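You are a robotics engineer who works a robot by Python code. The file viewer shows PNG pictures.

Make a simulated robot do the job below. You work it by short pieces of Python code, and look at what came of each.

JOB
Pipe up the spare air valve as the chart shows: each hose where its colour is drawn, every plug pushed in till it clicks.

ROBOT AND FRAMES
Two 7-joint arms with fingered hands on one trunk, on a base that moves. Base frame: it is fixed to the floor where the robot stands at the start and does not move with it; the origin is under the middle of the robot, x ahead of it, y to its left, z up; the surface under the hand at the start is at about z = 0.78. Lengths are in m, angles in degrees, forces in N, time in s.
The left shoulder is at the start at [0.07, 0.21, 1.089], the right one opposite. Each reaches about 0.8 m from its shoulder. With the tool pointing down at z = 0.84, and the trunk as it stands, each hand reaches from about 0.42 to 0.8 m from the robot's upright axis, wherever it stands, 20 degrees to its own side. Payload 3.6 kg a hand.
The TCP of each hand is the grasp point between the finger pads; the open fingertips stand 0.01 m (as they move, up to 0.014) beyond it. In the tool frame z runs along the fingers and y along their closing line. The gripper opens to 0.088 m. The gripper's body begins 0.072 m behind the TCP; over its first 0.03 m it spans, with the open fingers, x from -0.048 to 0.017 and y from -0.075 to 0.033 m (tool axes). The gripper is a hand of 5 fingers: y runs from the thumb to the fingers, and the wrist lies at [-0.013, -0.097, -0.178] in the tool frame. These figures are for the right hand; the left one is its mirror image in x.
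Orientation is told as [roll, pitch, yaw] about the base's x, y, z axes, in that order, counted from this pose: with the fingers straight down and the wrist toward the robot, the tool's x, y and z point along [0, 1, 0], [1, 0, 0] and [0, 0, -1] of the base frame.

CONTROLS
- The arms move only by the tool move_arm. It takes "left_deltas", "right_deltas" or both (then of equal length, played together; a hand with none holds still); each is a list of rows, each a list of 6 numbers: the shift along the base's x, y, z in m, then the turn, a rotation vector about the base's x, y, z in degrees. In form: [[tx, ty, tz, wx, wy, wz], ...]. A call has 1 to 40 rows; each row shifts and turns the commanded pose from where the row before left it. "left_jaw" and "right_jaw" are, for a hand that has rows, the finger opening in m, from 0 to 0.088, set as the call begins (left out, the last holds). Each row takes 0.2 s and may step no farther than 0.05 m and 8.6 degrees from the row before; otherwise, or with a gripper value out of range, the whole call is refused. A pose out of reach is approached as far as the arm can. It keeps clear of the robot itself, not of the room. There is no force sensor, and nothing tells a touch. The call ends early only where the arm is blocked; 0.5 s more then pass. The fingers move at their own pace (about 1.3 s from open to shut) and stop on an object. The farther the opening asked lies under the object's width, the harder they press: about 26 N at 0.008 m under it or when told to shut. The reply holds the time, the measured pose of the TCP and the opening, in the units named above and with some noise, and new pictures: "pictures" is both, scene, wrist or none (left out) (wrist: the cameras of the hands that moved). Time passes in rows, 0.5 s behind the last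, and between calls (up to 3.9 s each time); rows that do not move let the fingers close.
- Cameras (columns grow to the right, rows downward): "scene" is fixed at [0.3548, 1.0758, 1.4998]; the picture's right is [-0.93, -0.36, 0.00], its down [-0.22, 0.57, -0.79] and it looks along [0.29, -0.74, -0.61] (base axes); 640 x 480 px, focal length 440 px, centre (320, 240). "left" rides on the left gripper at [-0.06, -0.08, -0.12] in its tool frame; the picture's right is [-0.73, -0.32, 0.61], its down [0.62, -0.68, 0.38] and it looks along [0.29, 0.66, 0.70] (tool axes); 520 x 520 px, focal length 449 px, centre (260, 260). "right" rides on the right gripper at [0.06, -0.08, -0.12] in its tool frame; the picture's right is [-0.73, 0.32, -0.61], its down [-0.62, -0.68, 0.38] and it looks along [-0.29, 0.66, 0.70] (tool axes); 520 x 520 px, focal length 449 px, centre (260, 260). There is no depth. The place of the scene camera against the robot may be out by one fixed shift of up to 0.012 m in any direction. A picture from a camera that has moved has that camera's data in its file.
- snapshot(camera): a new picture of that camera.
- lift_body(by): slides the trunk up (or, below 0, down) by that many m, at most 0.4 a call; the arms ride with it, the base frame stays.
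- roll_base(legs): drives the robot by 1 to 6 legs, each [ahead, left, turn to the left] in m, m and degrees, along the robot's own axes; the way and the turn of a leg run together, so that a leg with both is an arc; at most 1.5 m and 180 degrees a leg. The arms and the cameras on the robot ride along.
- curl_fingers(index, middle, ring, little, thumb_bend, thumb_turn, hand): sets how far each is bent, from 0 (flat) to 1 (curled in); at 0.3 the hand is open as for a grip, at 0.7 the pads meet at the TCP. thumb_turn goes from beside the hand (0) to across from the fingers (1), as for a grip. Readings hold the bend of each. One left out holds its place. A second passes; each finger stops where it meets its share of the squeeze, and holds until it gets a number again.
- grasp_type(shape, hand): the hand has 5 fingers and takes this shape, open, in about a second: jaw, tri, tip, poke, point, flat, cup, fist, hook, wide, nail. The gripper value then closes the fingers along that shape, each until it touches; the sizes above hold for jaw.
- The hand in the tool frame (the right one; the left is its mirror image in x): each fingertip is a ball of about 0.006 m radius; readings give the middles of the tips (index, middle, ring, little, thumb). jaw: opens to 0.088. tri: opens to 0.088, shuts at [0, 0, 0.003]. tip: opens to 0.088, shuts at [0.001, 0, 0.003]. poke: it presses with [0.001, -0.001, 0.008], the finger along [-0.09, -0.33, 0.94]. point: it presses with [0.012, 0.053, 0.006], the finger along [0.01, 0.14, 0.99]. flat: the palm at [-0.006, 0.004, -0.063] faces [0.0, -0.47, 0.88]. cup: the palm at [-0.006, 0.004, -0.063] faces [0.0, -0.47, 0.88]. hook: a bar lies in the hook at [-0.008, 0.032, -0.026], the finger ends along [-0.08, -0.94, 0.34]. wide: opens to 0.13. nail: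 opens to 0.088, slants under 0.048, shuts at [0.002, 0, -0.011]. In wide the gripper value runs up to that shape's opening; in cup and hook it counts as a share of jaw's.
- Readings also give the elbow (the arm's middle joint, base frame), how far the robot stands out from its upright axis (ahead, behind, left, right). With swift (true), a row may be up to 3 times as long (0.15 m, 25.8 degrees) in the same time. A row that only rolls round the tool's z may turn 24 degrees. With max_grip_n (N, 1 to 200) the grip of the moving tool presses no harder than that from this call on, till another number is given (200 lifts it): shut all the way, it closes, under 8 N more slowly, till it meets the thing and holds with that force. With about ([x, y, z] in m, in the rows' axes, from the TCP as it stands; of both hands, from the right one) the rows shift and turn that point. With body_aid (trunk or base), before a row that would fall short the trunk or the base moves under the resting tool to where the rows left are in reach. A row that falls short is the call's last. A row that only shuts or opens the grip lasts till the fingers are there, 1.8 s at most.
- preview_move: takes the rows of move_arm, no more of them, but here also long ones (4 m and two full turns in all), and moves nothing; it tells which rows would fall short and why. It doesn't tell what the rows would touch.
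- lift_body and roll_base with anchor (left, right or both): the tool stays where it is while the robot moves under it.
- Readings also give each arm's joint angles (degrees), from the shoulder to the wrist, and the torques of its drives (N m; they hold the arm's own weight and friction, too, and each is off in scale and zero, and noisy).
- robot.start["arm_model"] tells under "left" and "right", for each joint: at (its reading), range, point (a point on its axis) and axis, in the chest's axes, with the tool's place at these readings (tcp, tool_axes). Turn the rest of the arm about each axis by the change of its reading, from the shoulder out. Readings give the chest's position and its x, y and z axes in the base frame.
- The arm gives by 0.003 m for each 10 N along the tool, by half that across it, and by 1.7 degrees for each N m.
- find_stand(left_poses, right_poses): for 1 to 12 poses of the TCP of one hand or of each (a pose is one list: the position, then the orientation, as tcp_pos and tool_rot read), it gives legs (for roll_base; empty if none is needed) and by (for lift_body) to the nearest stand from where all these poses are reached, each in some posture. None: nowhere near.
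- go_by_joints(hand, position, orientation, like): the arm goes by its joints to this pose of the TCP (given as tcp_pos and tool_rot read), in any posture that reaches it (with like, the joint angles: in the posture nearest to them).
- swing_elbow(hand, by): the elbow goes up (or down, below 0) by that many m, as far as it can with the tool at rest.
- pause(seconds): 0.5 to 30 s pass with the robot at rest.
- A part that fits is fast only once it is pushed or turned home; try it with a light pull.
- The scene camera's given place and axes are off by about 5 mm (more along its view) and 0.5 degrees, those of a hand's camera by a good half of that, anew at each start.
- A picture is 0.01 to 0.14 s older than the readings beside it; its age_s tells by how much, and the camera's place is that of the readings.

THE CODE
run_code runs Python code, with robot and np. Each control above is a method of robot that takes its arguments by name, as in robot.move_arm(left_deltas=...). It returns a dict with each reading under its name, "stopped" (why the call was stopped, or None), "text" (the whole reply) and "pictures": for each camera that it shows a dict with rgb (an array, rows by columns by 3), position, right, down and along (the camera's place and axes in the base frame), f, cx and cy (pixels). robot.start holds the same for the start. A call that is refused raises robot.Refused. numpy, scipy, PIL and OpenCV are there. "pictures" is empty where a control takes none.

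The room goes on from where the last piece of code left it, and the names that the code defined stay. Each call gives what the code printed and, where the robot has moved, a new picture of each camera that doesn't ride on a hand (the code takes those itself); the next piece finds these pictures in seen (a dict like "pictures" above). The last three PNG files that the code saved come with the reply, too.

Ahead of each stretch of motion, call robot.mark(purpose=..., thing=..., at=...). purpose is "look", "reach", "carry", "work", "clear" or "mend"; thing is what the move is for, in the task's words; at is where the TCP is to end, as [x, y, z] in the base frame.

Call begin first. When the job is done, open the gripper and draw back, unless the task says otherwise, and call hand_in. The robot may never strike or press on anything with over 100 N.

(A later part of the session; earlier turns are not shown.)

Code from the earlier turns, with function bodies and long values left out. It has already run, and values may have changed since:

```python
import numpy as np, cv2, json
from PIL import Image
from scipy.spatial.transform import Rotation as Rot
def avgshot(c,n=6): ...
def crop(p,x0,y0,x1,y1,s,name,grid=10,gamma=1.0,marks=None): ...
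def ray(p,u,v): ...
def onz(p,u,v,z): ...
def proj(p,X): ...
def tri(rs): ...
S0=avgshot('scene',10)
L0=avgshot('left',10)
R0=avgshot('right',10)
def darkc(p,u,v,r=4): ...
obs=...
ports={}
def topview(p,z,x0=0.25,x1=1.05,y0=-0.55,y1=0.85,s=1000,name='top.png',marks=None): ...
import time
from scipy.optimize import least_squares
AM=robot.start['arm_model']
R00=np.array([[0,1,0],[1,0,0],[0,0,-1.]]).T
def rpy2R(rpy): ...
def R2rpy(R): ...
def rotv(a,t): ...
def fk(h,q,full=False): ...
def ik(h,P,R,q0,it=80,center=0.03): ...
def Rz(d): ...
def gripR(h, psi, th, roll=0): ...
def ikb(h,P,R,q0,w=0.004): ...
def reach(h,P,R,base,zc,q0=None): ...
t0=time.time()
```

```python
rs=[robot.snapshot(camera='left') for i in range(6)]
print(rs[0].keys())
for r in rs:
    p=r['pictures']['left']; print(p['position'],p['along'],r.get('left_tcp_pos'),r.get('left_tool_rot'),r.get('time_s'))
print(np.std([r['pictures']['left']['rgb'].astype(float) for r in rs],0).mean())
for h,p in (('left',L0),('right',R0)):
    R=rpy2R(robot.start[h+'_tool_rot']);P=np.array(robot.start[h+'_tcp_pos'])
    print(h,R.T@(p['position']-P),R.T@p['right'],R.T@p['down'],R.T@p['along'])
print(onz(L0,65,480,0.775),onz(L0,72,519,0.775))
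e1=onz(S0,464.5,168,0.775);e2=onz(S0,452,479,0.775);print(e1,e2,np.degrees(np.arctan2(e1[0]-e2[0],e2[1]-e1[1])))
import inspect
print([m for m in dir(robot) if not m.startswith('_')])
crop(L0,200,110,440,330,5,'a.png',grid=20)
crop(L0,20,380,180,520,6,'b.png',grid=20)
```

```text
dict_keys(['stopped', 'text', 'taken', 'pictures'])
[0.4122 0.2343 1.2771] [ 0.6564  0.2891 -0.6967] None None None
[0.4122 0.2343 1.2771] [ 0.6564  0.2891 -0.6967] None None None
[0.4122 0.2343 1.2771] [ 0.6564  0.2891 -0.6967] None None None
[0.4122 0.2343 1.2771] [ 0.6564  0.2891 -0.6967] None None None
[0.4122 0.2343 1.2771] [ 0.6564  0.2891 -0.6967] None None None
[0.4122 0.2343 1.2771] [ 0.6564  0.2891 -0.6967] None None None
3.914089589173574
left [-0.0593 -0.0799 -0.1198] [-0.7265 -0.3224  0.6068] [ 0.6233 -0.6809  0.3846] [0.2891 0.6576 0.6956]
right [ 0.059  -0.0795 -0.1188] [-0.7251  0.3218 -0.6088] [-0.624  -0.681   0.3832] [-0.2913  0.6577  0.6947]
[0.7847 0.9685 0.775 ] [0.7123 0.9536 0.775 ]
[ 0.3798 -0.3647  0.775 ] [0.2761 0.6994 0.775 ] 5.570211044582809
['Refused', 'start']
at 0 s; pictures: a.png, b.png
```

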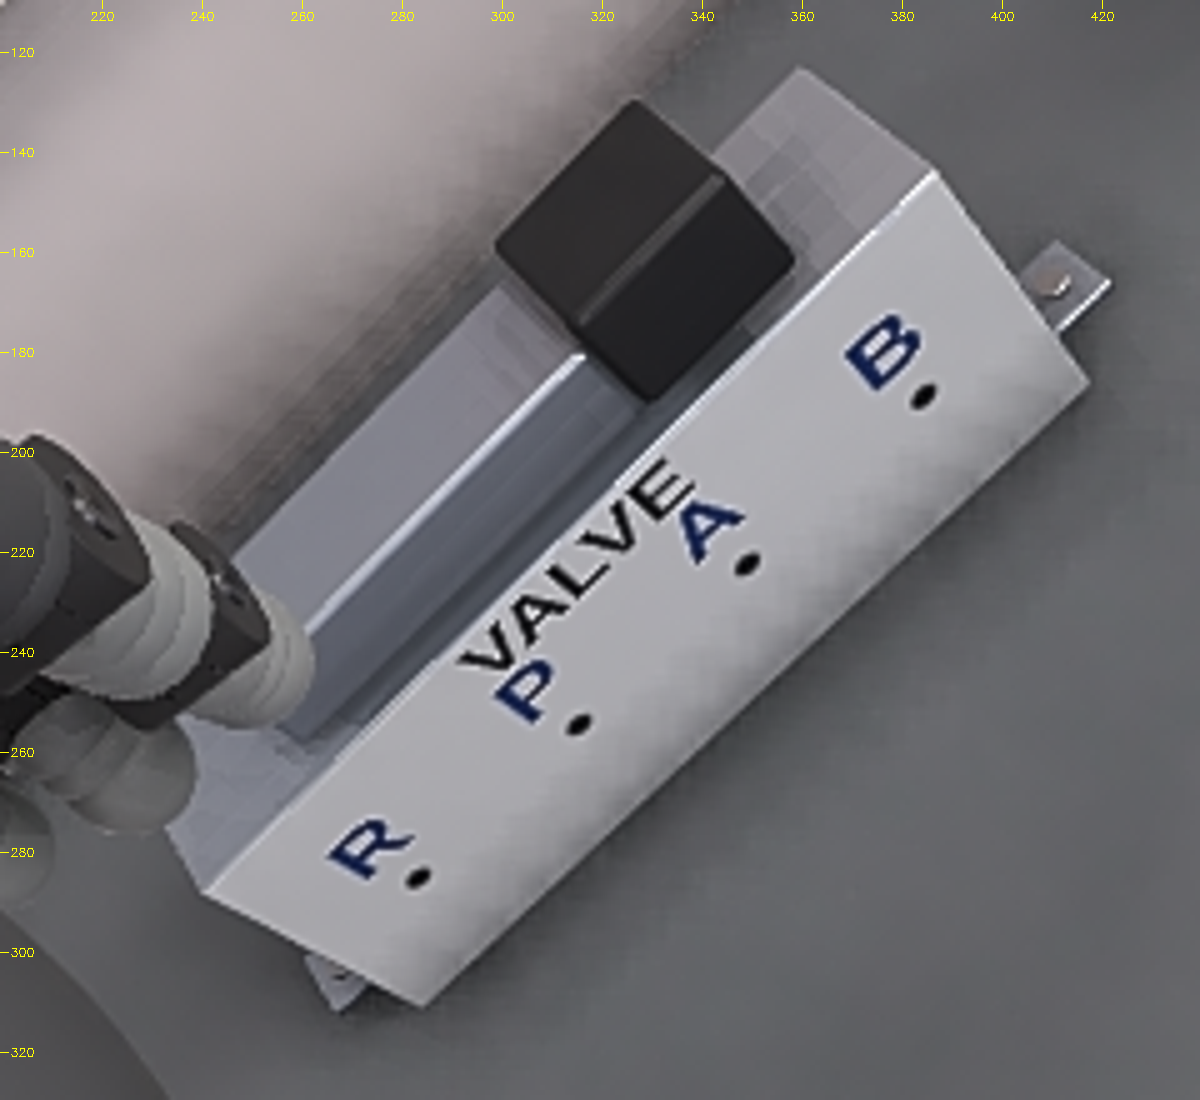

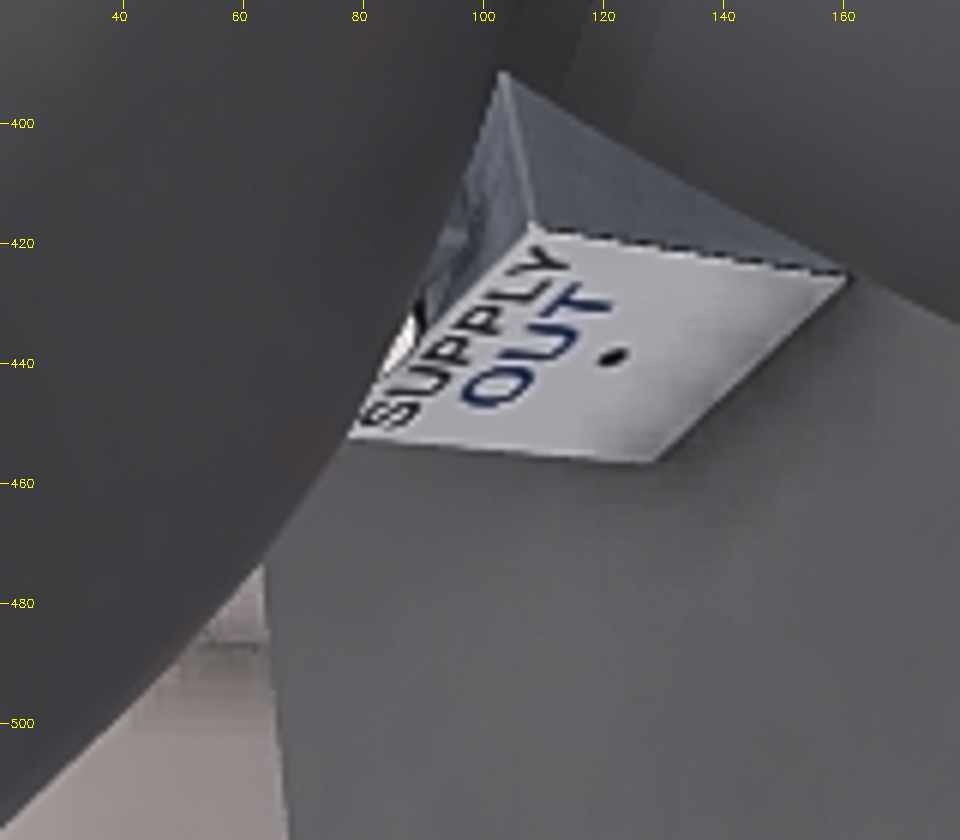

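```python
YB=5.6
nU=np.array([np.cos(np.radians(YB)),np.sin(np.radians(YB)),0]); nV=np.array([-nU[1],nU[0],0]); nZ=np.array([0,0,1.])
BM=np.stack([nU,nV,nZ],1)
def W(u,v,z): return BM@np.array([u,v,z])
def UV(P): return BM.T@np.array(P)
ST=dict(robot.start)
LOG=[]
def upd(r):
    global ST
    ST={**ST,**{k:v for k,v in r.items()}}
    LOG.append({k:v for k,v in r.items() if k not in('pictures',)})
    if r.get('stopped'): print('STOPPED:',r['stopped'])
    return r
def basepose():
    c=np.array(ST['chest position']); ax=np.array(ST['chest axes'])
    return np.array(ST['robot x, y, heading'])
def legto(x,y,hd,b=None):
    b=basepose() if b is None else b
    d=Rz(b[2]).T@np.array([x-b[0],y-b[1],0]); t=np.radians(hd-b[2])
    if abs(t)<1e-4: return [d[0],d[1],0.]
    V=np.array([[np.sin(t),-(1-np.cos(t))],[1-np.cos(t),np.sin(t)]])/t
    a=np.linalg.solve(V,d[:2]); return [float(a[0]),float(a[1]),float(hd-b[2])]
T=W(-0.01,0.13,0)
leg=legto(T[0],T[1],45,b=np.zeros(3)); print(leg)
robot.mark(purpose='reach',thing='black hose plug',at=[0.535,0.70,0.785])
r=upd(robot.roll_base(legs=[leg])); print(r['text'])
L1=avgshot('left');R1=avgshot('right')
crop(L1,0,0,520,520,2,'a.png',grid=40,gamma=0.7);crop(R1,0,0,520,520,2,'b.png',grid=40)
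```

```text
[0.028961809908881718, 0.130624314180307, 45.0]
time_s: 2.6
left_tcp_pos: [0.1156, 0.6836, 1.1573]
left_tool_rot: [0.0, 0.0, 45.4]
left_finger_gap: 0.0875
left_shape: jaw
left_bend: [0.3, 0.3, 0.3, 0.3, 0.3, 0.97]
left_fingertips: [[-0.005, 0.0489, 0.0018], [0.0085, 0.05, 0.0028], [0.0227, 0.0504, -0.0006], [0.0362, 0.0477, -0.0165], [0.0, -0.0501, 0.0008]]
left_joint angles: [146.2, 61.3, -114.1, 103.4, 97.3, -81.0, 39.6]
left_joint torques: [9.08, -5.87, 4.75, -2.43, -0.4, 0.31, -0.07]
left_elbow: [-0.232, 0.5804, 1.2233]
right_tcp_pos: [0.4623, 0.4255, 1.1314]
right_tool_rot: [0.0, 0.1, 45.4]
right_finger_gap: 0.0877
right_shape: jaw
right_bend: [0.3, 0.3, 0.3, 0.3, 0.3, 0.97]
right_fingertips: [[0.005, 0.0488, 0.0024], [-0.0092, 0.0499, 0.0033], [-0.0231, 0.0495, 0.0001], [-0.0359, 0.0478, -0.0161], [0.0001, -0.0495, 0.0012]]
right_joint angles: [126.6, 37.7, -98.9, 95.1, 88.8, -81.0, 57.5]
right_joint torques: [11.59, -1.79, 4.38, -3.3, -0.54, 0.33, 0.03]
right_elbow: [0.4439, 0.0665, 1.2411]
trunk travel left (down, up): [-0.625, 0.315]
robot x, y, heading: [-0.0199, 0.1244, 45.4]
stands out: [0.617, 0.267, 0.539, 0.445]
chest position: [-0.0197, 0.1306, 1.0893]
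chest axes: [[0.703, 0.7112, -0.0028], [-0.7112, 0.703, 0.0004], [0.0023, 0.0017, 1.0]]
at 3 s; pictures: scene, a.png, b.png
```

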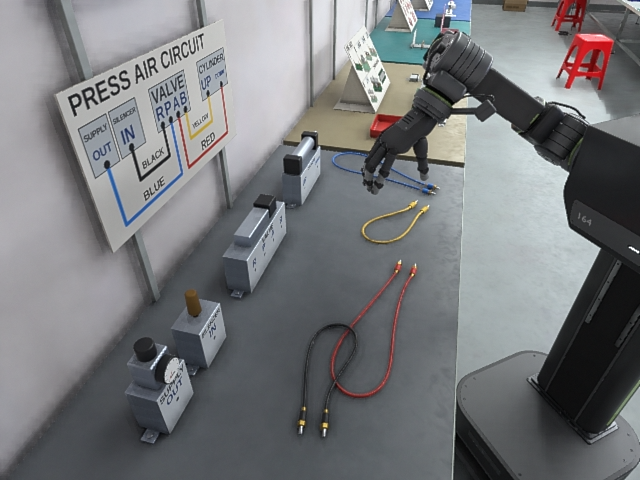

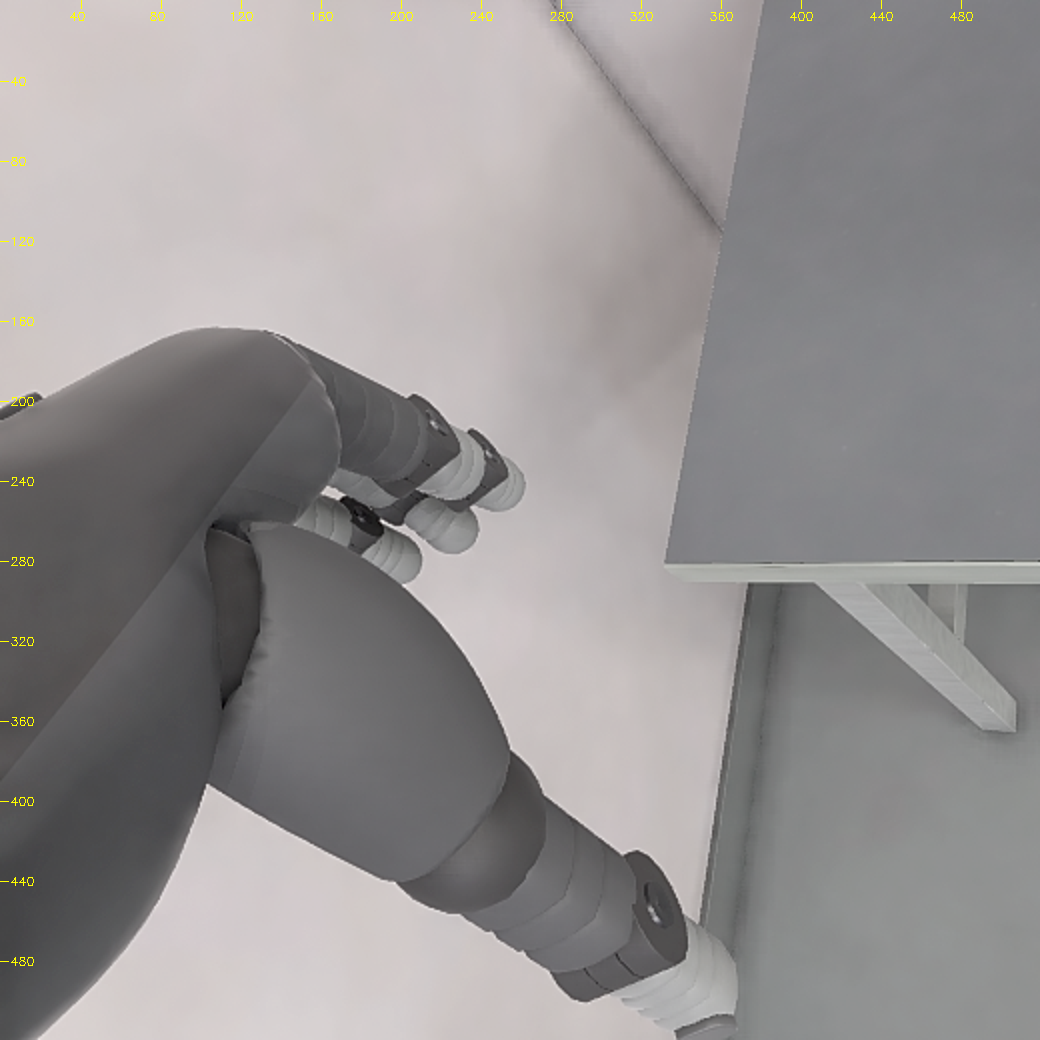

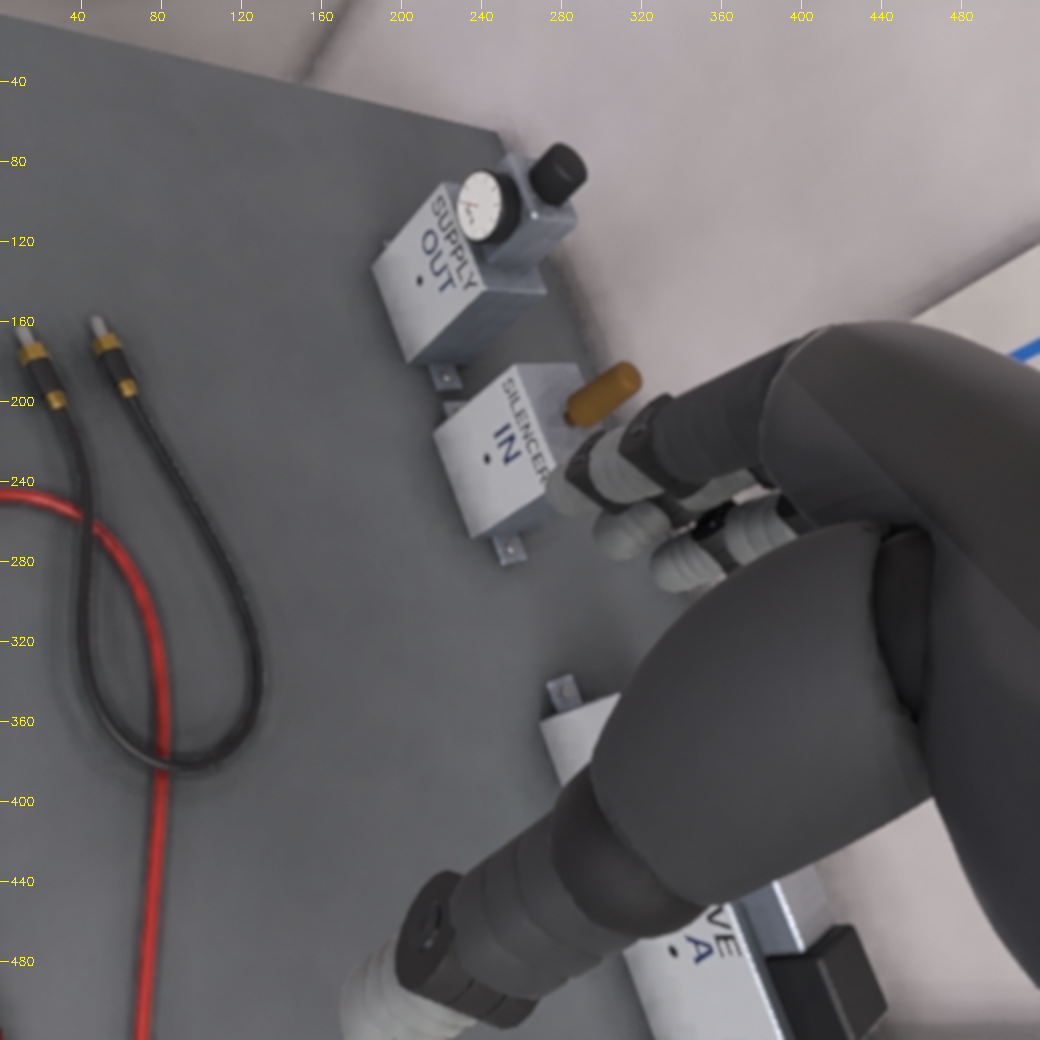

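```python
for nm,uv,z in [('corner',(333,282),0.775),('edge',(519,281),0.775),('leg foot',(507,365),0),('leg foot',(490,364),0),('leg foot',(507,352),0),('wall base',(390,294),0),('wall base',(366,465),0),('skirt top',(374,292),0.1),('skirt top',(351,460),0.1)]:
    print(nm,UV(onz(L1,*uv,z)))
for uv in [(276,0),(360,115)]:
    o,d=ray(L1,*uv); o=UV(o); d=UV(d); print([ (o+d*(u-o[0])/d[0]).round(3) for u in (1.03,1.05)])
print('far corner',UV(onz(R1,248,65,0.775)))
crop(L1,320,260,520,500,5,'a.png',grid=20,gamma=0.8)
crop(R1,0,145,80,215,14,'b.png',grid=10,gamma=0.8)
```

```text
corner [0.3474 0.8931 0.775 ]
edge [0.3462 0.6682 0.775 ]
leg foot [0.4086 0.8342 0.    ]
leg foot [0.4069 0.8735 0.    ]
leg foot [0.4418 0.8354 0.    ]
wall base [0.5962 1.1703 0.    ]
wall base [0.0906 1.1756 0.    ]
skirt top [0.5679 1.1745 0.1   ]
skirt top [0.098 1.172 0.1  ]
[array([1.03 , 1.171, 0.772]), array([1.05 , 1.184, 0.76 ])]
[array([1.03 , 1.173, 0.344]), array([1.05 , 1.187, 0.323])]
far corner [1.0362 0.8955 0.775 ]
at 3 s; pictures: a.png, b.png
```

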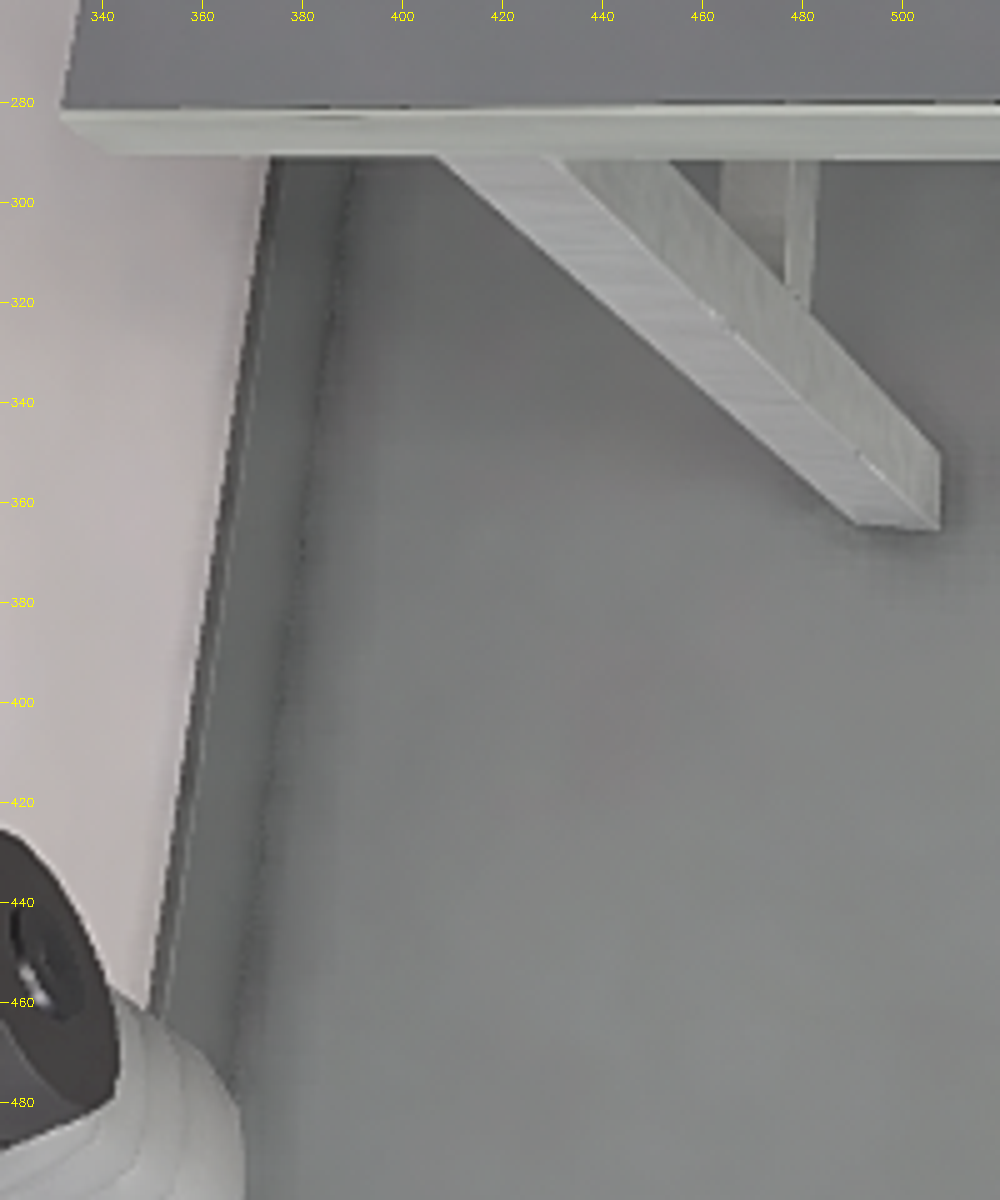

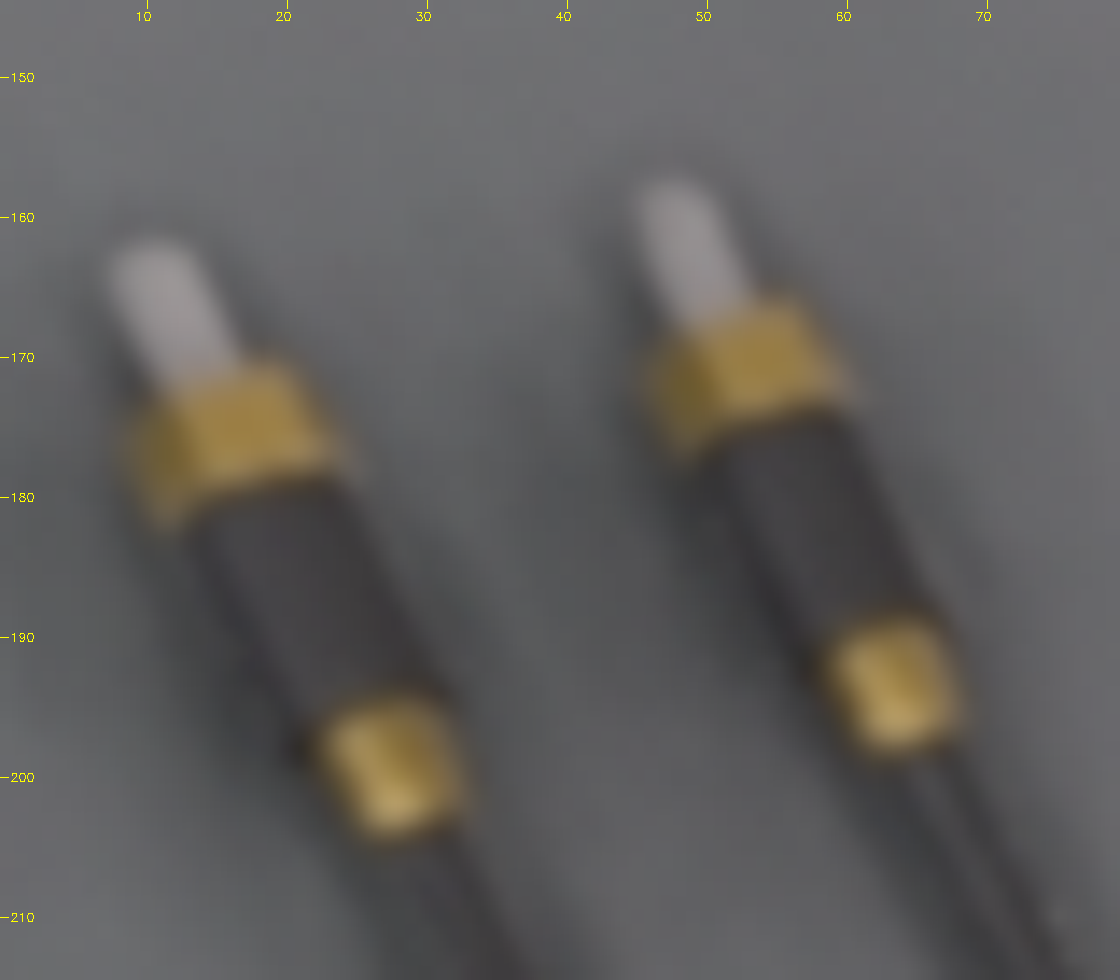

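```python
X,e=tri([ray(S0,*darkc(S0,214,337,2)),ray(R1,*darkc(R1,243,229,4))]); ports['IN']=X; print(X,e)
print(tri([ray(S0,*darkc(S0,177,399,2)),ray(R1,*darkc(R1,209,140,4)),ray(L0,*darkc(L0,122,439,4))]))
print(tri([ray(S0,*darkc(S0,273,239.5,2)),ray(R1,*darkc(R1,336,476,4)),ray(L0,*darkc(L0,349,222,4))]))
for k in ports: print(k,UV(ports[k]))
# all in bench coordinates
def sroll(h,r): return -r if h=='left' else r
print('check', (gripR('right',0,30,sroll('right',30))@[0,0.605,0.796]).round(2))
def evalstand(h,poses,base,zc):
    out=[]
    for P,R in poses:
        q,e,mg,el=reach(h,P,R,base,zc); out.append(mg if e<5e-4 else -1)
    return out
K1=UV((0.54,0.695,0.783));K2=UV((0.5,0.685,0.783))
t0=time.time()
res=[]
for vb in (0.6,0.67):
  for hd in (0,15,30):
    for ub in (0.1,0.16,0.22):
      for zc in (1.15,1.25,1.35):
        poses=[(K1,gripR('right',100,30)),(UV(ports['R'])-[0.017,0,0],gripR('right',0,30,25)),(UV(ports['IN'])-[0.017,0,0],gripR('right',0,30,25)),(UV(ports['IN'])-[0.017,0,0],gripR('right',0,30,45))]
        m=evalstand('right',poses,(ub,vb,hd),zc); res.append((vb,hd,ub,zc,m))
for r_ in res:
    if min(r_[4][0],r_[4][1],max(r_[4][2:]))>4: print(r_[:4],np.round(r_[4]))
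print(time.time()-t0)
```

```text
[0.7594 0.6174 0.8212] [np.float64(0.0038609999610571344), np.float64(0.003860999961057418)]
(array([0.7449, 0.7579, 0.8216]), [np.float64(0.003265946069448506), np.float64(0.004377694485328476), np.float64(0.0011661683365671684)])
(array([0.7905, 0.2865, 0.8205]), [np.float64(0.0037704397059122397), np.float64(0.0057538448988154675), np.float64(0.0022300765888355026)])
R [0.8136 0.331  0.8195]
P [0.8142 0.2707 0.8183]
A [0.8138 0.2101 0.8183]
B [0.8138 0.1495 0.8182]
UP [ 0.8157 -0.0616  0.816 ]
DOWN [ 0.8173 -0.2063  0.815 ]
OUT [0.8139 0.6821 0.8198]
IN [0.816  0.5404 0.8212]
check [ 0.4  -0.18 -0.9 ]
(0.6, 0, 0.1, 1.15) [37. 13.  4.  9.]
(0.6, 0, 0.16, 1.15) [31. 12.  0.  7.]
(0.6, 0, 0.16, 1.25) [44. 14.  5. 15.]
(0.6, 0, 0.22, 1.25) [39. 10.  2.  8.]
(0.6, 0, 0.22, 1.35) [44. 23. 16. 27.]
(0.6, 15, 0.1, 1.15) [35. 11.  5.  8.]
(0.6, 15, 0.1, 1.25) [48. 17.  6. 16.]
(0.6, 15, 0.16, 1.25) [41. 12.  3.  9.]
(0.6, 15, 0.16, 1.35) [54. 26. 17. 28.]
(0.6, 15, 0.22, 1.25) [33.  9. -1.  5.]
(0.6, 15, 0.22, 1.35) [52. 22.  9. 22.]
(0.6, 30, 0.1, 1.15) [24. 15.  0.  6.]
(0.6, 30, 0.1, 1.25) [42. 18.  1. 13.]
(0.6, 30, 0.1, 1.35) [56. 32. 21. 31.]
(0.6, 30, 0.16, 1.25) [33. 14. -1.  9.]
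(0.6, 30, 0.16, 1.35) [43. 19. 11. 25.]
(0.6, 30, 0.22, 1.25) [26. 14. -1.  7.]
(0.6, 30, 0.22, 1.35) [35. 24.  6. 18.]
(0.67, 0, 0.1, 1.15) [42. 19. 12. 13.]
(0.67, 0, 0.1, 1.25) [55. 22. 18. 29.]
(0.67, 0, 0.16, 1.15) [31. 13.  2. 10.]
(0.67, 0, 0.16, 1.25) [48. 19.  7. 17.]
(0.67, 0, 0.16, 1.35) [50. 20. 16. 28.]
(0.67, 0, 0.22, 1.15) [20. 12. -1.  6.]
(0.67, 0, 0.22, 1.25) [38. 16.  3. 12.]
(0.67, 0, 0.22, 1.35) [54. 28. 16. 29.]
(0.67, 15, 0.1, 1.15) [31. 15.  4.  9.]
(0.67, 15, 0.1, 1.25) [48. 23.  7. 18.]
(0.67, 15, 0.16, 1.15) [20. 14.  0.  8.]
(0.67, 15, 0.16, 1.25) [38. 18.  2. 14.]
(0.67, 15, 0.16, 1.35) [62. 36. 18. 30.]
(0.67, 15, 0.22, 1.25) [29. 19.  0. 10.]
(0.67, 15, 0.22, 1.35) [53. 29. 11. 22.]
(0.67, 30, 0.1, 1.15) [22. 24.  5. 13.]
(0.67, 30, 0.1, 1.25) [40. 30.  6. 17.]
(0.67, 30, 0.1, 1.35) [64. 36. 22. 34.]
(0.67, 30, 0.16, 1.15) [13. 11. -1.  8.]
(0.67, 30, 0.16, 1.25) [31. 11.  3. 14.]
(0.67, 30, 0.16, 1.35) [39. 21. 14. 27.]
(0.67, 30, 0.22, 1.25) [24. 18. -1. 13.]
(0.67, 30, 0.22, 1.35) [29. 31. 10. 13.]
25.934813976287842
at 3 s; pictures: none, as the robot has not moved
```

```python
def baseclear(base,pt):
    d=Rz(base[2]).T@np.array([pt[0]-base[0],pt[1]-base[1],0]); a=np.abs(d[:2])-[0.157,0.14]
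    return np.linalg.norm(np.maximum(a,0))+min(max(a),0)-0.11
res=[]
for vb in (0.5,0.55):
  for hd in (0,10,20):
    for ub in (0.14,0.18,0.22):
      for zc in (1.3,1.36):
        poses=[(K2,gripR('right',100,30)),(UV(ports['R'])-[0.017,0,0],gripR('right',0,30,25)),(UV(ports['IN'])-[0.017,0,0],gripR('right',0,30,30)),(UV(ports['IN'])-[0.017,0,0],gripR('right',0,30,45))]
        m=evalstand('right',poses,(ub,vb,hd),zc)
        print((vb,hd,ub,zc),np.round(m),round(baseclear((ub,vb,hd),(0.407,0.834)),3))
```

```text
(0.5, 0, 0.14, 1.3) [31. 21. -1. -1.] 0.113
(0.5, 0, 0.14, 1.36) [24. -1. -1. -1.] 0.113
(0.5, 0, 0.18, 1.3) [34. 13. -1. 12.] 0.096
(0.5, 0, 0.18, 1.36) [28. 27. -1. -1.] 0.096
(0.5, 0, 0.22, 1.3) [35.  8. 10. 15.] 0.086
(0.5, 0, 0.22, 1.36) [30. 20. -1. 11.] 0.086
(0.5, 10, 0.14, 1.3) [42. 14. 12. 18.] 0.107
(0.5, 10, 0.14, 1.36) [35. 29. -1. -1.] 0.107
(0.5, 10, 0.18, 1.3) [39.  9. 11. 18.] 0.085
(0.5, 10, 0.18, 1.36) [37. 21. -1. 16.] 0.085
(0.5, 10, 0.22, 1.3) [35.  5.  4. 13.] 0.068
(0.5, 10, 0.22, 1.36) [38. 16. 15. 21.] 0.068
(0.5, 20, 0.14, 1.3) [40. 11. 12. 18.] 0.114
(0.5, 20, 0.14, 1.36) [45. 23. -1. 26.] 0.114
(0.5, 20, 0.18, 1.3) [35.  8.  5. 13.] 0.086
(0.5, 20, 0.18, 1.36) [45. 18. 19. 24.] 0.086
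(0.5, 20, 0.22, 1.3) [31.  5.  0. 10.] 0.062
(0.5, 20, 0.22, 1.36) [42. 15. 13. 17.] 0.062
(0.55, 0, 0.14, 1.3) [40. 22. -1. -1.] 0.071
(0.55, 0, 0.14, 1.36) [33. -1. -1. -1.] 0.071
(0.55, 0, 0.18, 1.3) [43. 15. 14. 19.] 0.05
(0.55, 0, 0.18, 1.36) [36. 29. -1. -1.] 0.05
(0.55, 0, 0.22, 1.3) [41. 11.  8. 16.] 0.037
(0.55, 0, 0.22, 1.36) [38. 22. 12. 18.] 0.037
(0.55, 10, 0.14, 1.3) [46. 16. 17. 23.] 0.071
(0.55, 10, 0.14, 1.36) [43. 31. -1. -1.] 0.071
(0.55, 10, 0.18, 1.3) [42. 12.  8. 16.] 0.043
(0.55, 10, 0.18, 1.36) [45. 24. 18. 25.] 0.043
(0.55, 10, 0.22, 1.3) [38.  8.  3. 12.] 0.022
(0.55, 10, 0.22, 1.36) [46. 19. 16. 23.] 0.022
(0.55, 20, 0.14, 1.3) [43. 15. 10. 18.] 0.084
(0.55, 20, 0.14, 1.36) [52. 26. 25. 27.] 0.084
(0.55, 20, 0.18, 1.3) [38. 12.  4. 13.] 0.051
(0.55, 20, 0.18, 1.36) [47. 23. 17. 25.] 0.051
(0.55, 20, 0.22, 1.3) [34. 10.  0. 10.] 0.022
(0.55, 20, 0.22, 1.36) [44. 19. 12. 17.] 0.022
at 3 s; pictures: none, as the robot has not moved
```

```python
def show(keys=None):
    for k in (keys or ['time_s','left_tcp_pos','left_tool_rot','right_tcp_pos','right_tool_rot','left_joint angles','right_joint angles','left_elbow','right_elbow','robot x, y, heading','chest position','stands out']):
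        print(k,ST[k])
def basepose():
    c=np.array(ST['chest position']); ax=np.array(ST['chest axes'])
    return np.array([c[0],c[1],np.degrees(np.arctan2(ax[0][1],ax[0][0]))])
robot.mark(purpose='reach',thing='black hose plug',at=[0.535,0.70,0.785])
r=upd(robot.lift_body(by=0.245,anchor='both')); show()
T=W(0.155,0.53,0); leg=legto(T[0],T[1],YB+18); print(leg)
if not r['stopped']:
    r=upd(robot.roll_base(legs=[leg])); show()
L2=avgshot('left');R2=avgshot('right')
crop(L2,0,0,520,520,2,'a.png',grid=40);crop(R2,0,0,520,520,2,'b.png',grid=40)
```

```text
time_s 6.9
left_tcp_pos [0.1143, 0.6851, 1.156]
left_tool_rot [0.0, 0.0, 45.4]
right_tcp_pos [0.462, 0.4268, 1.1315]
right_tool_rot [-0.1, 0.1, 45.4]
left_joint angles [124.6, 72.2, -129.3, 123.2, 63.4, -56.7, 59.4]
right_joint angles [104.8, 41.5, -112.8, 110.7, 57.9, -63.2, 80.5]
left_elbow [-0.2526, 0.6035, 1.3862]
right_elbow [0.4789, 0.0727, 1.3886]
robot x, y, heading [-0.0199, 0.1243, 45.4]
chest position [-0.0207, 0.1319, 1.3341]
stands out [0.616, 0.267, 0.569, 0.464]
[0.3359976115825575, 0.27052175929798505, -21.716010853174964]
time_s 9.7
left_tcp_pos [0.4395, 1.0051, 1.158]
left_tool_rot [0.0, -0.1, 23.3]
right_tcp_pos [0.6651, 0.6351, 1.1329]
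right_tool_rot [0.0, -0.1, 23.3]
left_joint angles [124.7, 72.4, -129.1, 123.4, 63.5, -56.9, 59.3]
right_joint angles [104.9, 41.6, -112.8, 110.8, 58.0, -63.3, 80.6]
left_elbow [0.0695, 1.0669, 1.388]
right_elbow [0.5465, 0.3054, 1.3885]
robot x, y, heading [0.1046, 0.5424, 23.4]
chest position [0.1069, 0.5409, 1.3346]
stands out [0.614, 0.267, 0.568, 0.466]
at 10 s; pictures: scene, a.png, b.png
```

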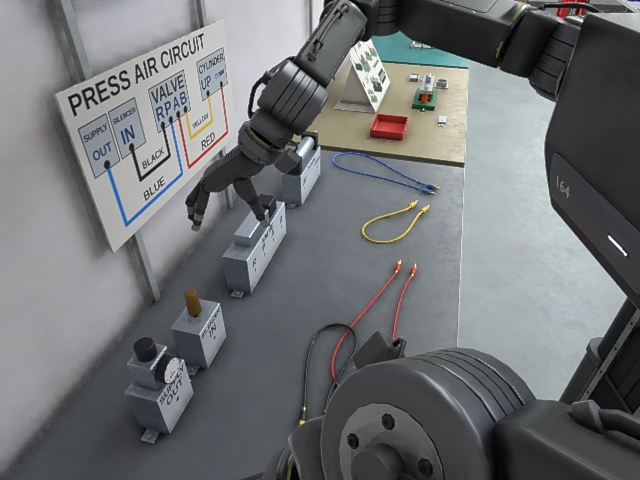

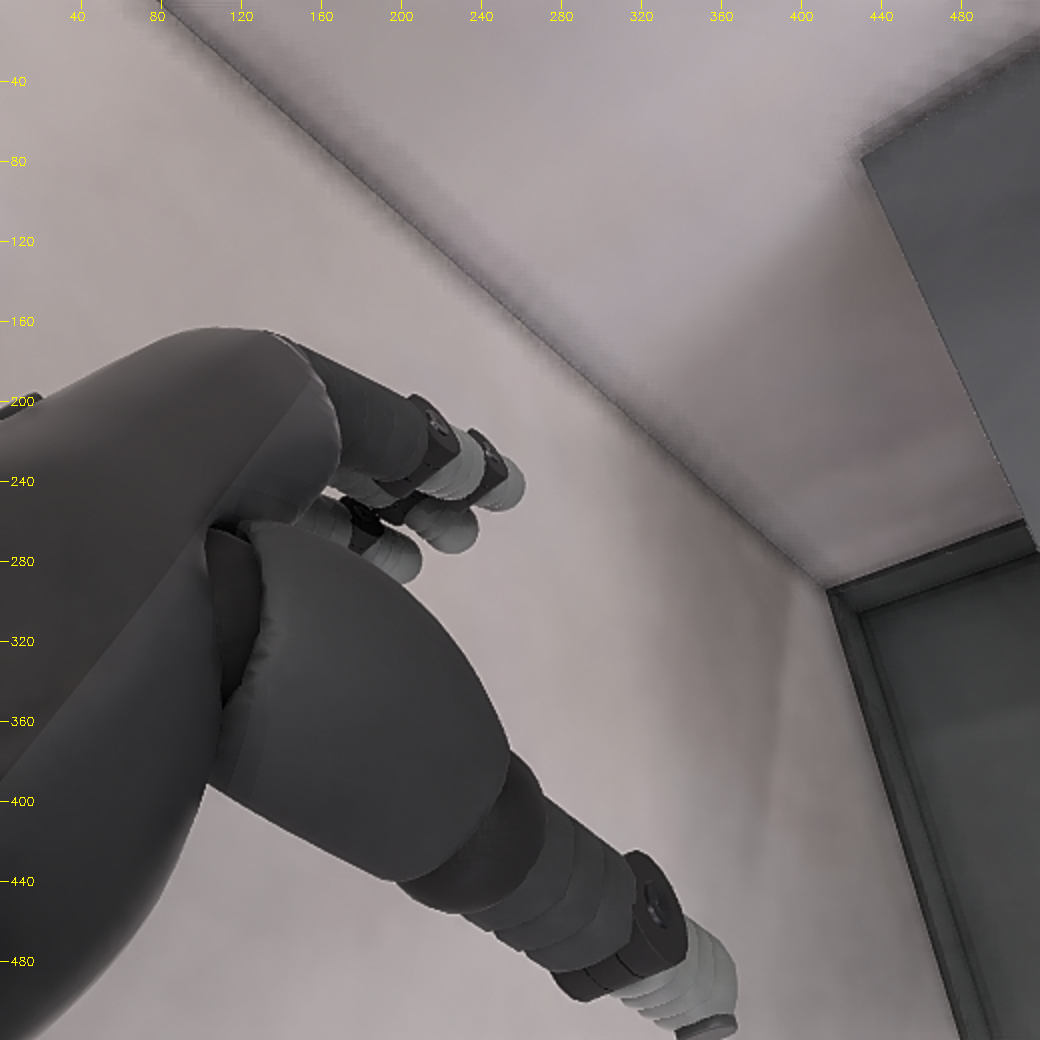

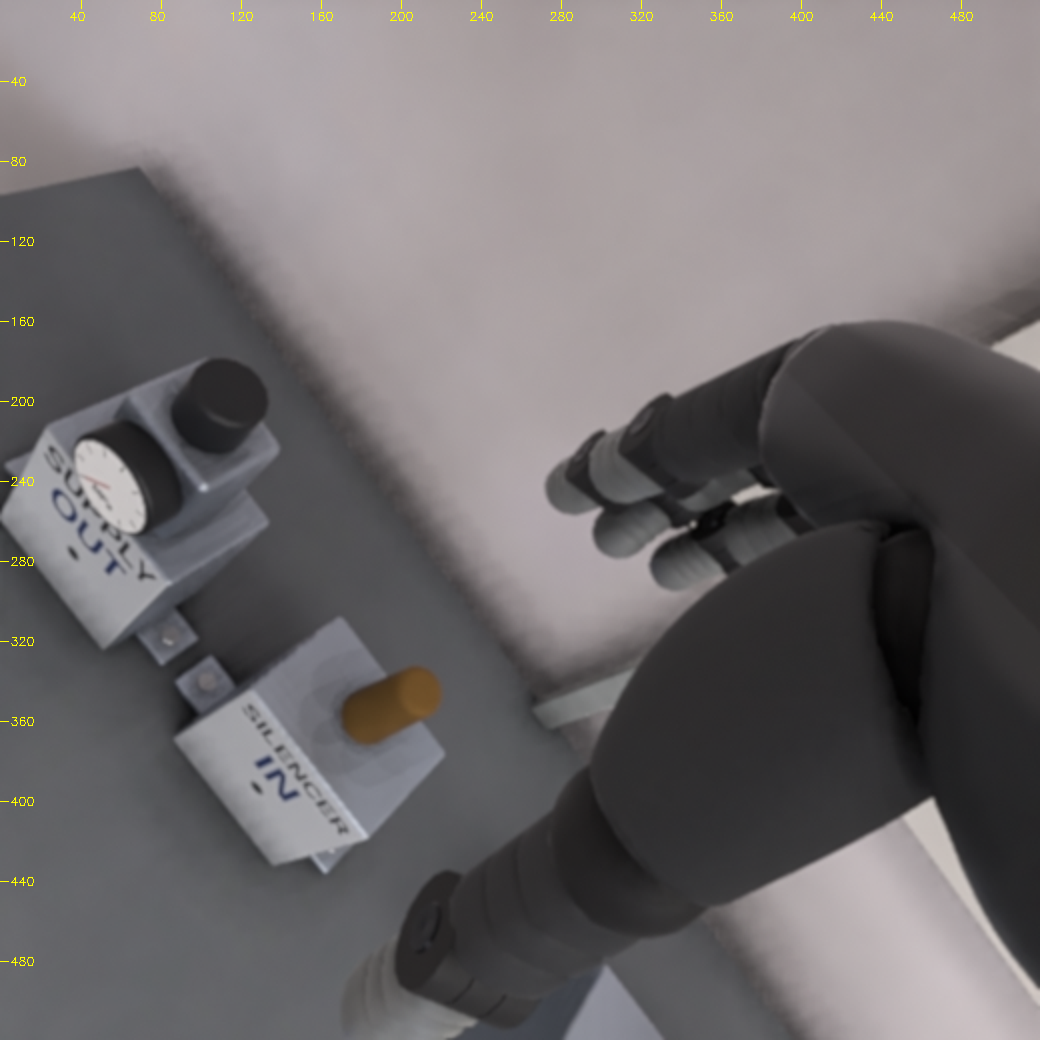

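```python
r=upd(robot.grasp_type(shape='tip',hand='right')); show(['right_shape','right_bend','right_fingertips','right_finger_gap','right_tcp_pos'])
R3=avgshot('right');S3=avgshot('scene')
crop(R3,0,0,520,520,2,'a.png',grid=40,gamma=0.7);crop(S3,170,110,330,250,6,'b.png',grid=20,gamma=0.6)
```

```text
right_shape tip
right_bend [0.31, 0.9, 0.92, 0.93, 0.33, 0.97]
right_fingertips [[0.0004, 0.0482, 0.0025], [-0.0084, -0.0027, -0.0358], [-0.0212, -0.0058, -0.0419], [-0.0302, -0.0068, -0.0476], [0.0001, -0.0495, 0.0012]]
right_finger_gap 0.086
right_tcp_pos [0.6667, 0.6372, 1.133]
at 11 s; pictures: scene, a.png, b.png
```

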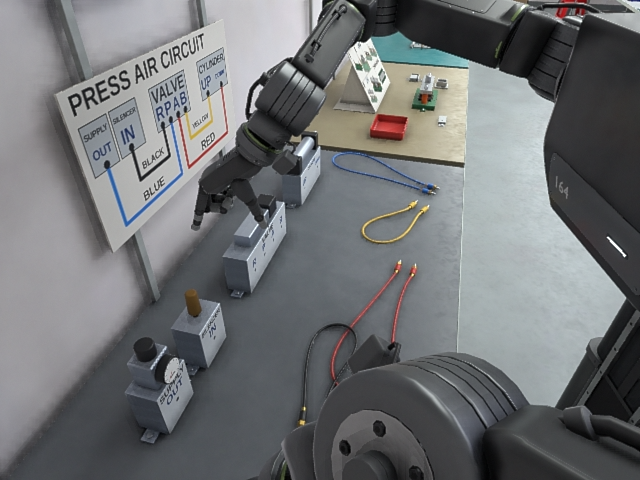

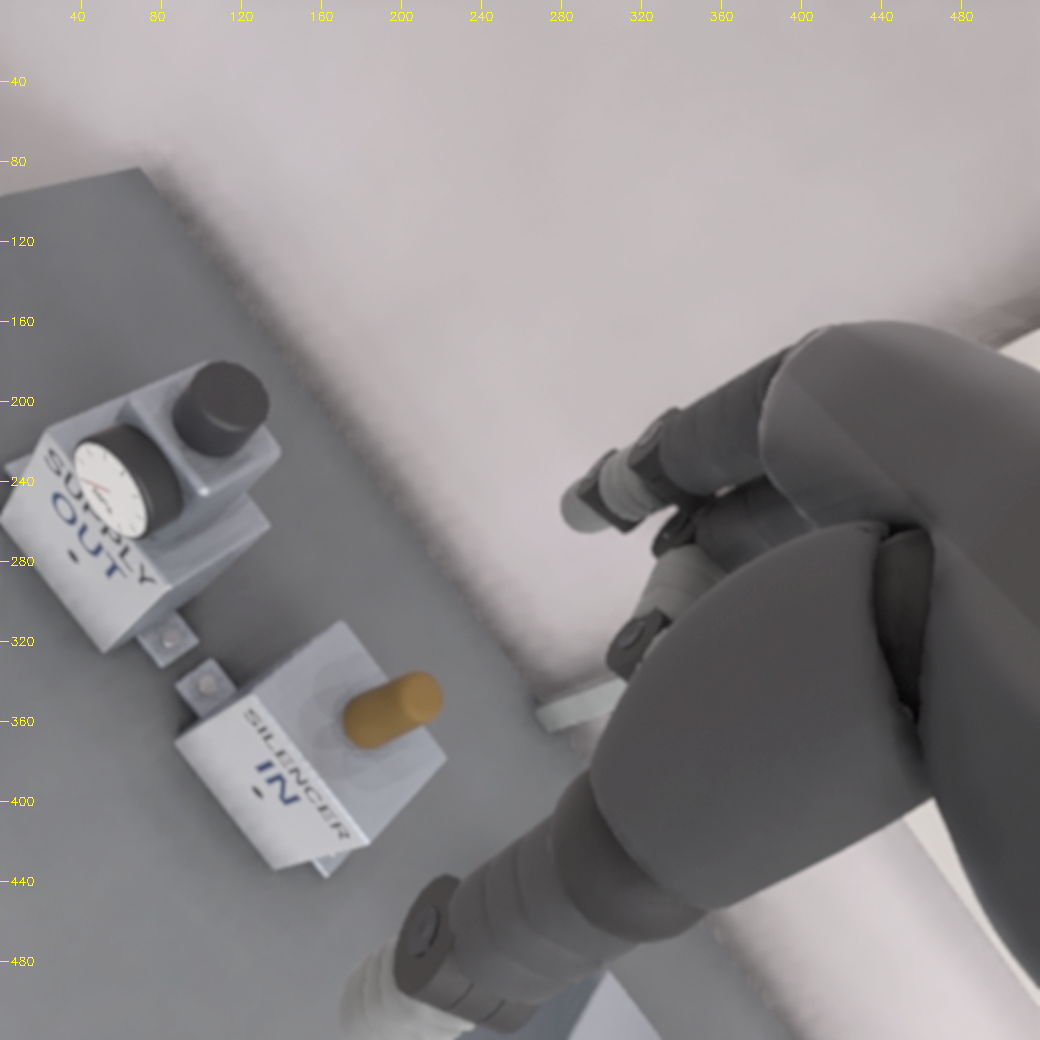

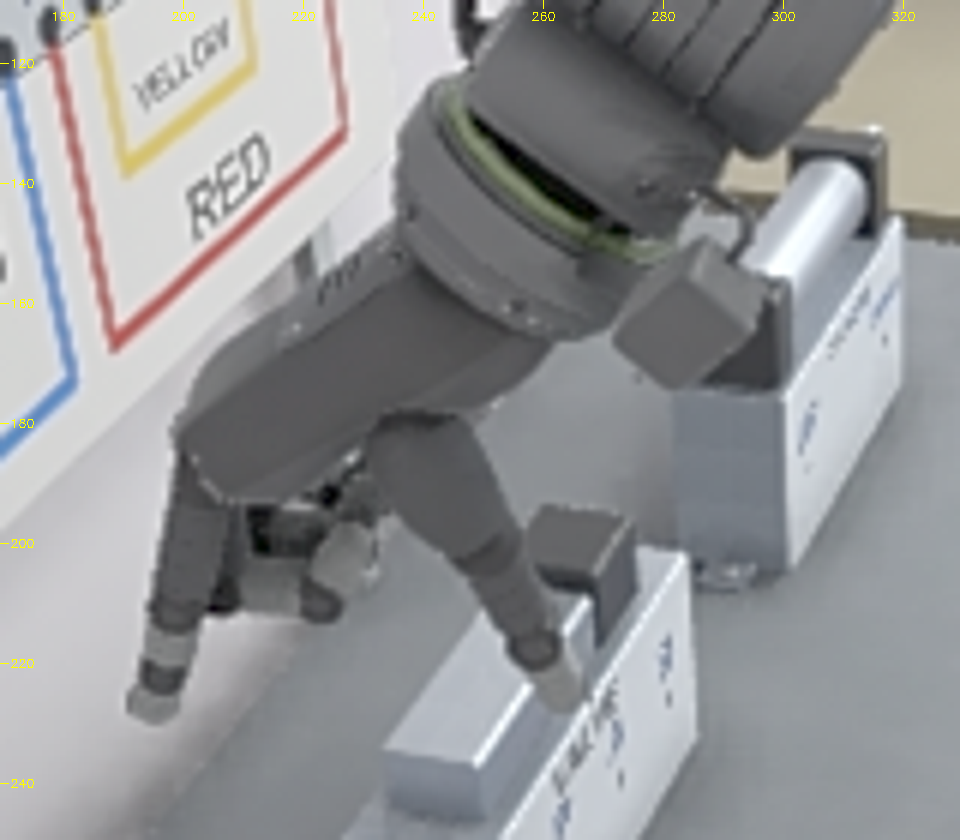

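```python
def camR(p): 
    M=np.stack([p['right'],p['down'],p['along']],1); u,s,vt=np.linalg.svd(M); return u@vt
for h,p,lg in (('left',L0,robot.start),('left',L1,LOG[0]),('left',L2,LOG[2]),('right',R0,robot.start),('right',R1,LOG[0]),('right',R2,LOG[2]),('right',R3,LOG[3])):
    R=rpy2R(lg[h+'_tool_rot']);P=np.array(lg[h+'_tcp_pos'])
    print(h,R.T@(p['position']-P),Rot.from_matrix(R.T@camR(p)).as_rotvec(degrees=True))
for nm,a,b in [('K1 tip',(299.7,433.3),(47,157.5)),('K1 nut',(301.2,422.5),(53,171)),('K1 fer',(303.3,408),(63.5,193.5)),('K2 tip',(323.3,436),(10,162)),('K2 nut',(324.2,425),(16,176)),('K2 fer',(325.6,410.3),(27.5,199))]:
    X,e=tri([ray(S0,*a),ray(R1,*b)]); print(nm,X,np.round(e,4),onz(S0,*a,0.783),onz(R1,*b,0.783))
for k,(a,b) in {'OUT':((209,140),(36,277)),'IN':((243,229),(128,394))}.items():
    X,e=tri([ray(R1,*darkc(R1,*a)),ray(R3,*darkc(R3,*b))]);print(k,UV(X),e)
```

```text
left [-0.0593 -0.0799 -0.1198] [ -39.2966  -45.7133 -136.105 ]
left [-0.0581 -0.0793 -0.1216] [ -39.194   -45.4194 -136.1659]
left [-0.0604 -0.0796 -0.1218] [ -39.3629  -45.5231 -136.2075]
right [ 0.059  -0.0795 -0.1188] [-39.4892  45.6708 136.0485]
right [ 0.0584 -0.0793 -0.1206] [-39.4635  45.5153 136.1884]
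right [ 0.0587 -0.08   -0.1203] [-39.3191  45.5268 136.0594]
right [ 0.0593 -0.0799 -0.1203] [-39.2604  45.3858 136.1245]
K1 tip [0.5305 0.7227 0.7866] [0.0024 0.0024] [0.529  0.7215 0.783 ] [0.5344 0.7253 0.783 ]
K1 nut [0.5348 0.7046 0.7878] [0.0017 0.0017] [0.5343 0.7025 0.783 ] [0.5383 0.7077 0.783 ]
K1 fer [0.5426 0.677  0.786 ] [0.0016 0.0016] [0.5417 0.6758 0.783 ] [0.5454 0.6788 0.783 ]
K2 tip [0.4915 0.7124 0.7858] [0.0021 0.0021] [0.4898 0.7113 0.783 ] [0.4944 0.7143 0.783 ]
K2 nut [0.4958 0.6944 0.7873] [0.0012 0.0012] [0.4954 0.6923 0.783 ] [0.4982 0.6971 0.783 ]
K2 fer [0.5036 0.6672 0.7866] [0.0013 0.0013] [0.503  0.6655 0.783 ] [0.506  0.6693 0.783 ]
OUT [0.8116 0.6771 0.8302] [np.float64(0.0014492378638043706), np.float64(0.0014492378638043123)]
IN [0.8109 0.5372 0.8304] [np.float64(0.0012856859709320242), np.float64(0.0012856859709322883)]
at 11 s; pictures: none, as the robot has not moved
```

```python
for p in (R1,R2,R3): print(p['position'],p['along'])
q=robot.snapshot(camera='right')['pictures']['right']; print(q['position'],q['along'])
for k,(a,b) in {'OUT':((209,140),(36,276)),'IN':((243,229),(128,393))}.items():
    X,e=tri([ray(R1,*darkc(R1,*a)),ray(R2,*darkc(R2,*b))]);print(k,UV(X),e)
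    print(darkc(R1,*a),darkc(R2,*b),darkc(R3,b[0],b[1]+2),darkc(q,b[0],b[1]+2),proj(R2,X),proj(R3,X),proj(q,X))
```

```text
[0.3652 0.4102 1.2521] [ 0.6675  0.2609 -0.6973]
[0.5682 0.6573 1.2531] [ 0.7185 -0.006  -0.6955]
[0.5698 0.6603 1.2532] [ 0.7164 -0.0083 -0.6976]
[0.5698 0.6603 1.2532] [ 0.7164 -0.0083 -0.6976]
OUT [0.8121 0.677  0.83  ] [np.float64(0.0011156645365868832), np.float64(0.0011156645365866585)]
(np.float64(209.37499999999997), np.float64(139.9415422885572)) (np.float64(36.10730721742059), np.float64(276.1876753844427)) (np.float64(36.09050495839508), np.float64(277.70773965576205)) (np.float64(36.09464879110805), np.float64(277.7144494098774)) [ 37.4093 276.3394] [ 38.2317 277.8634] [ 38.2317 277.8634]
IN [0.8116 0.5373 0.8299] [np.float64(0.0010851229262830618), np.float64(0.0010851229262829425)]
(np.float64(243.04322766570604), np.float64(228.97521613832853)) (np.float64(127.92418687167354), np.float64(393.4706091070372)) (np.float64(128.28641864634693), np.float64(395.63379650380995)) (np.float64(128.2774460266422), np.float64(395.6270096463022)) [129.1015 393.4361] [129.9694 395.1452] [129.9694 395.1452]
at 11 s; pictures: none, as the robot has not moved
```

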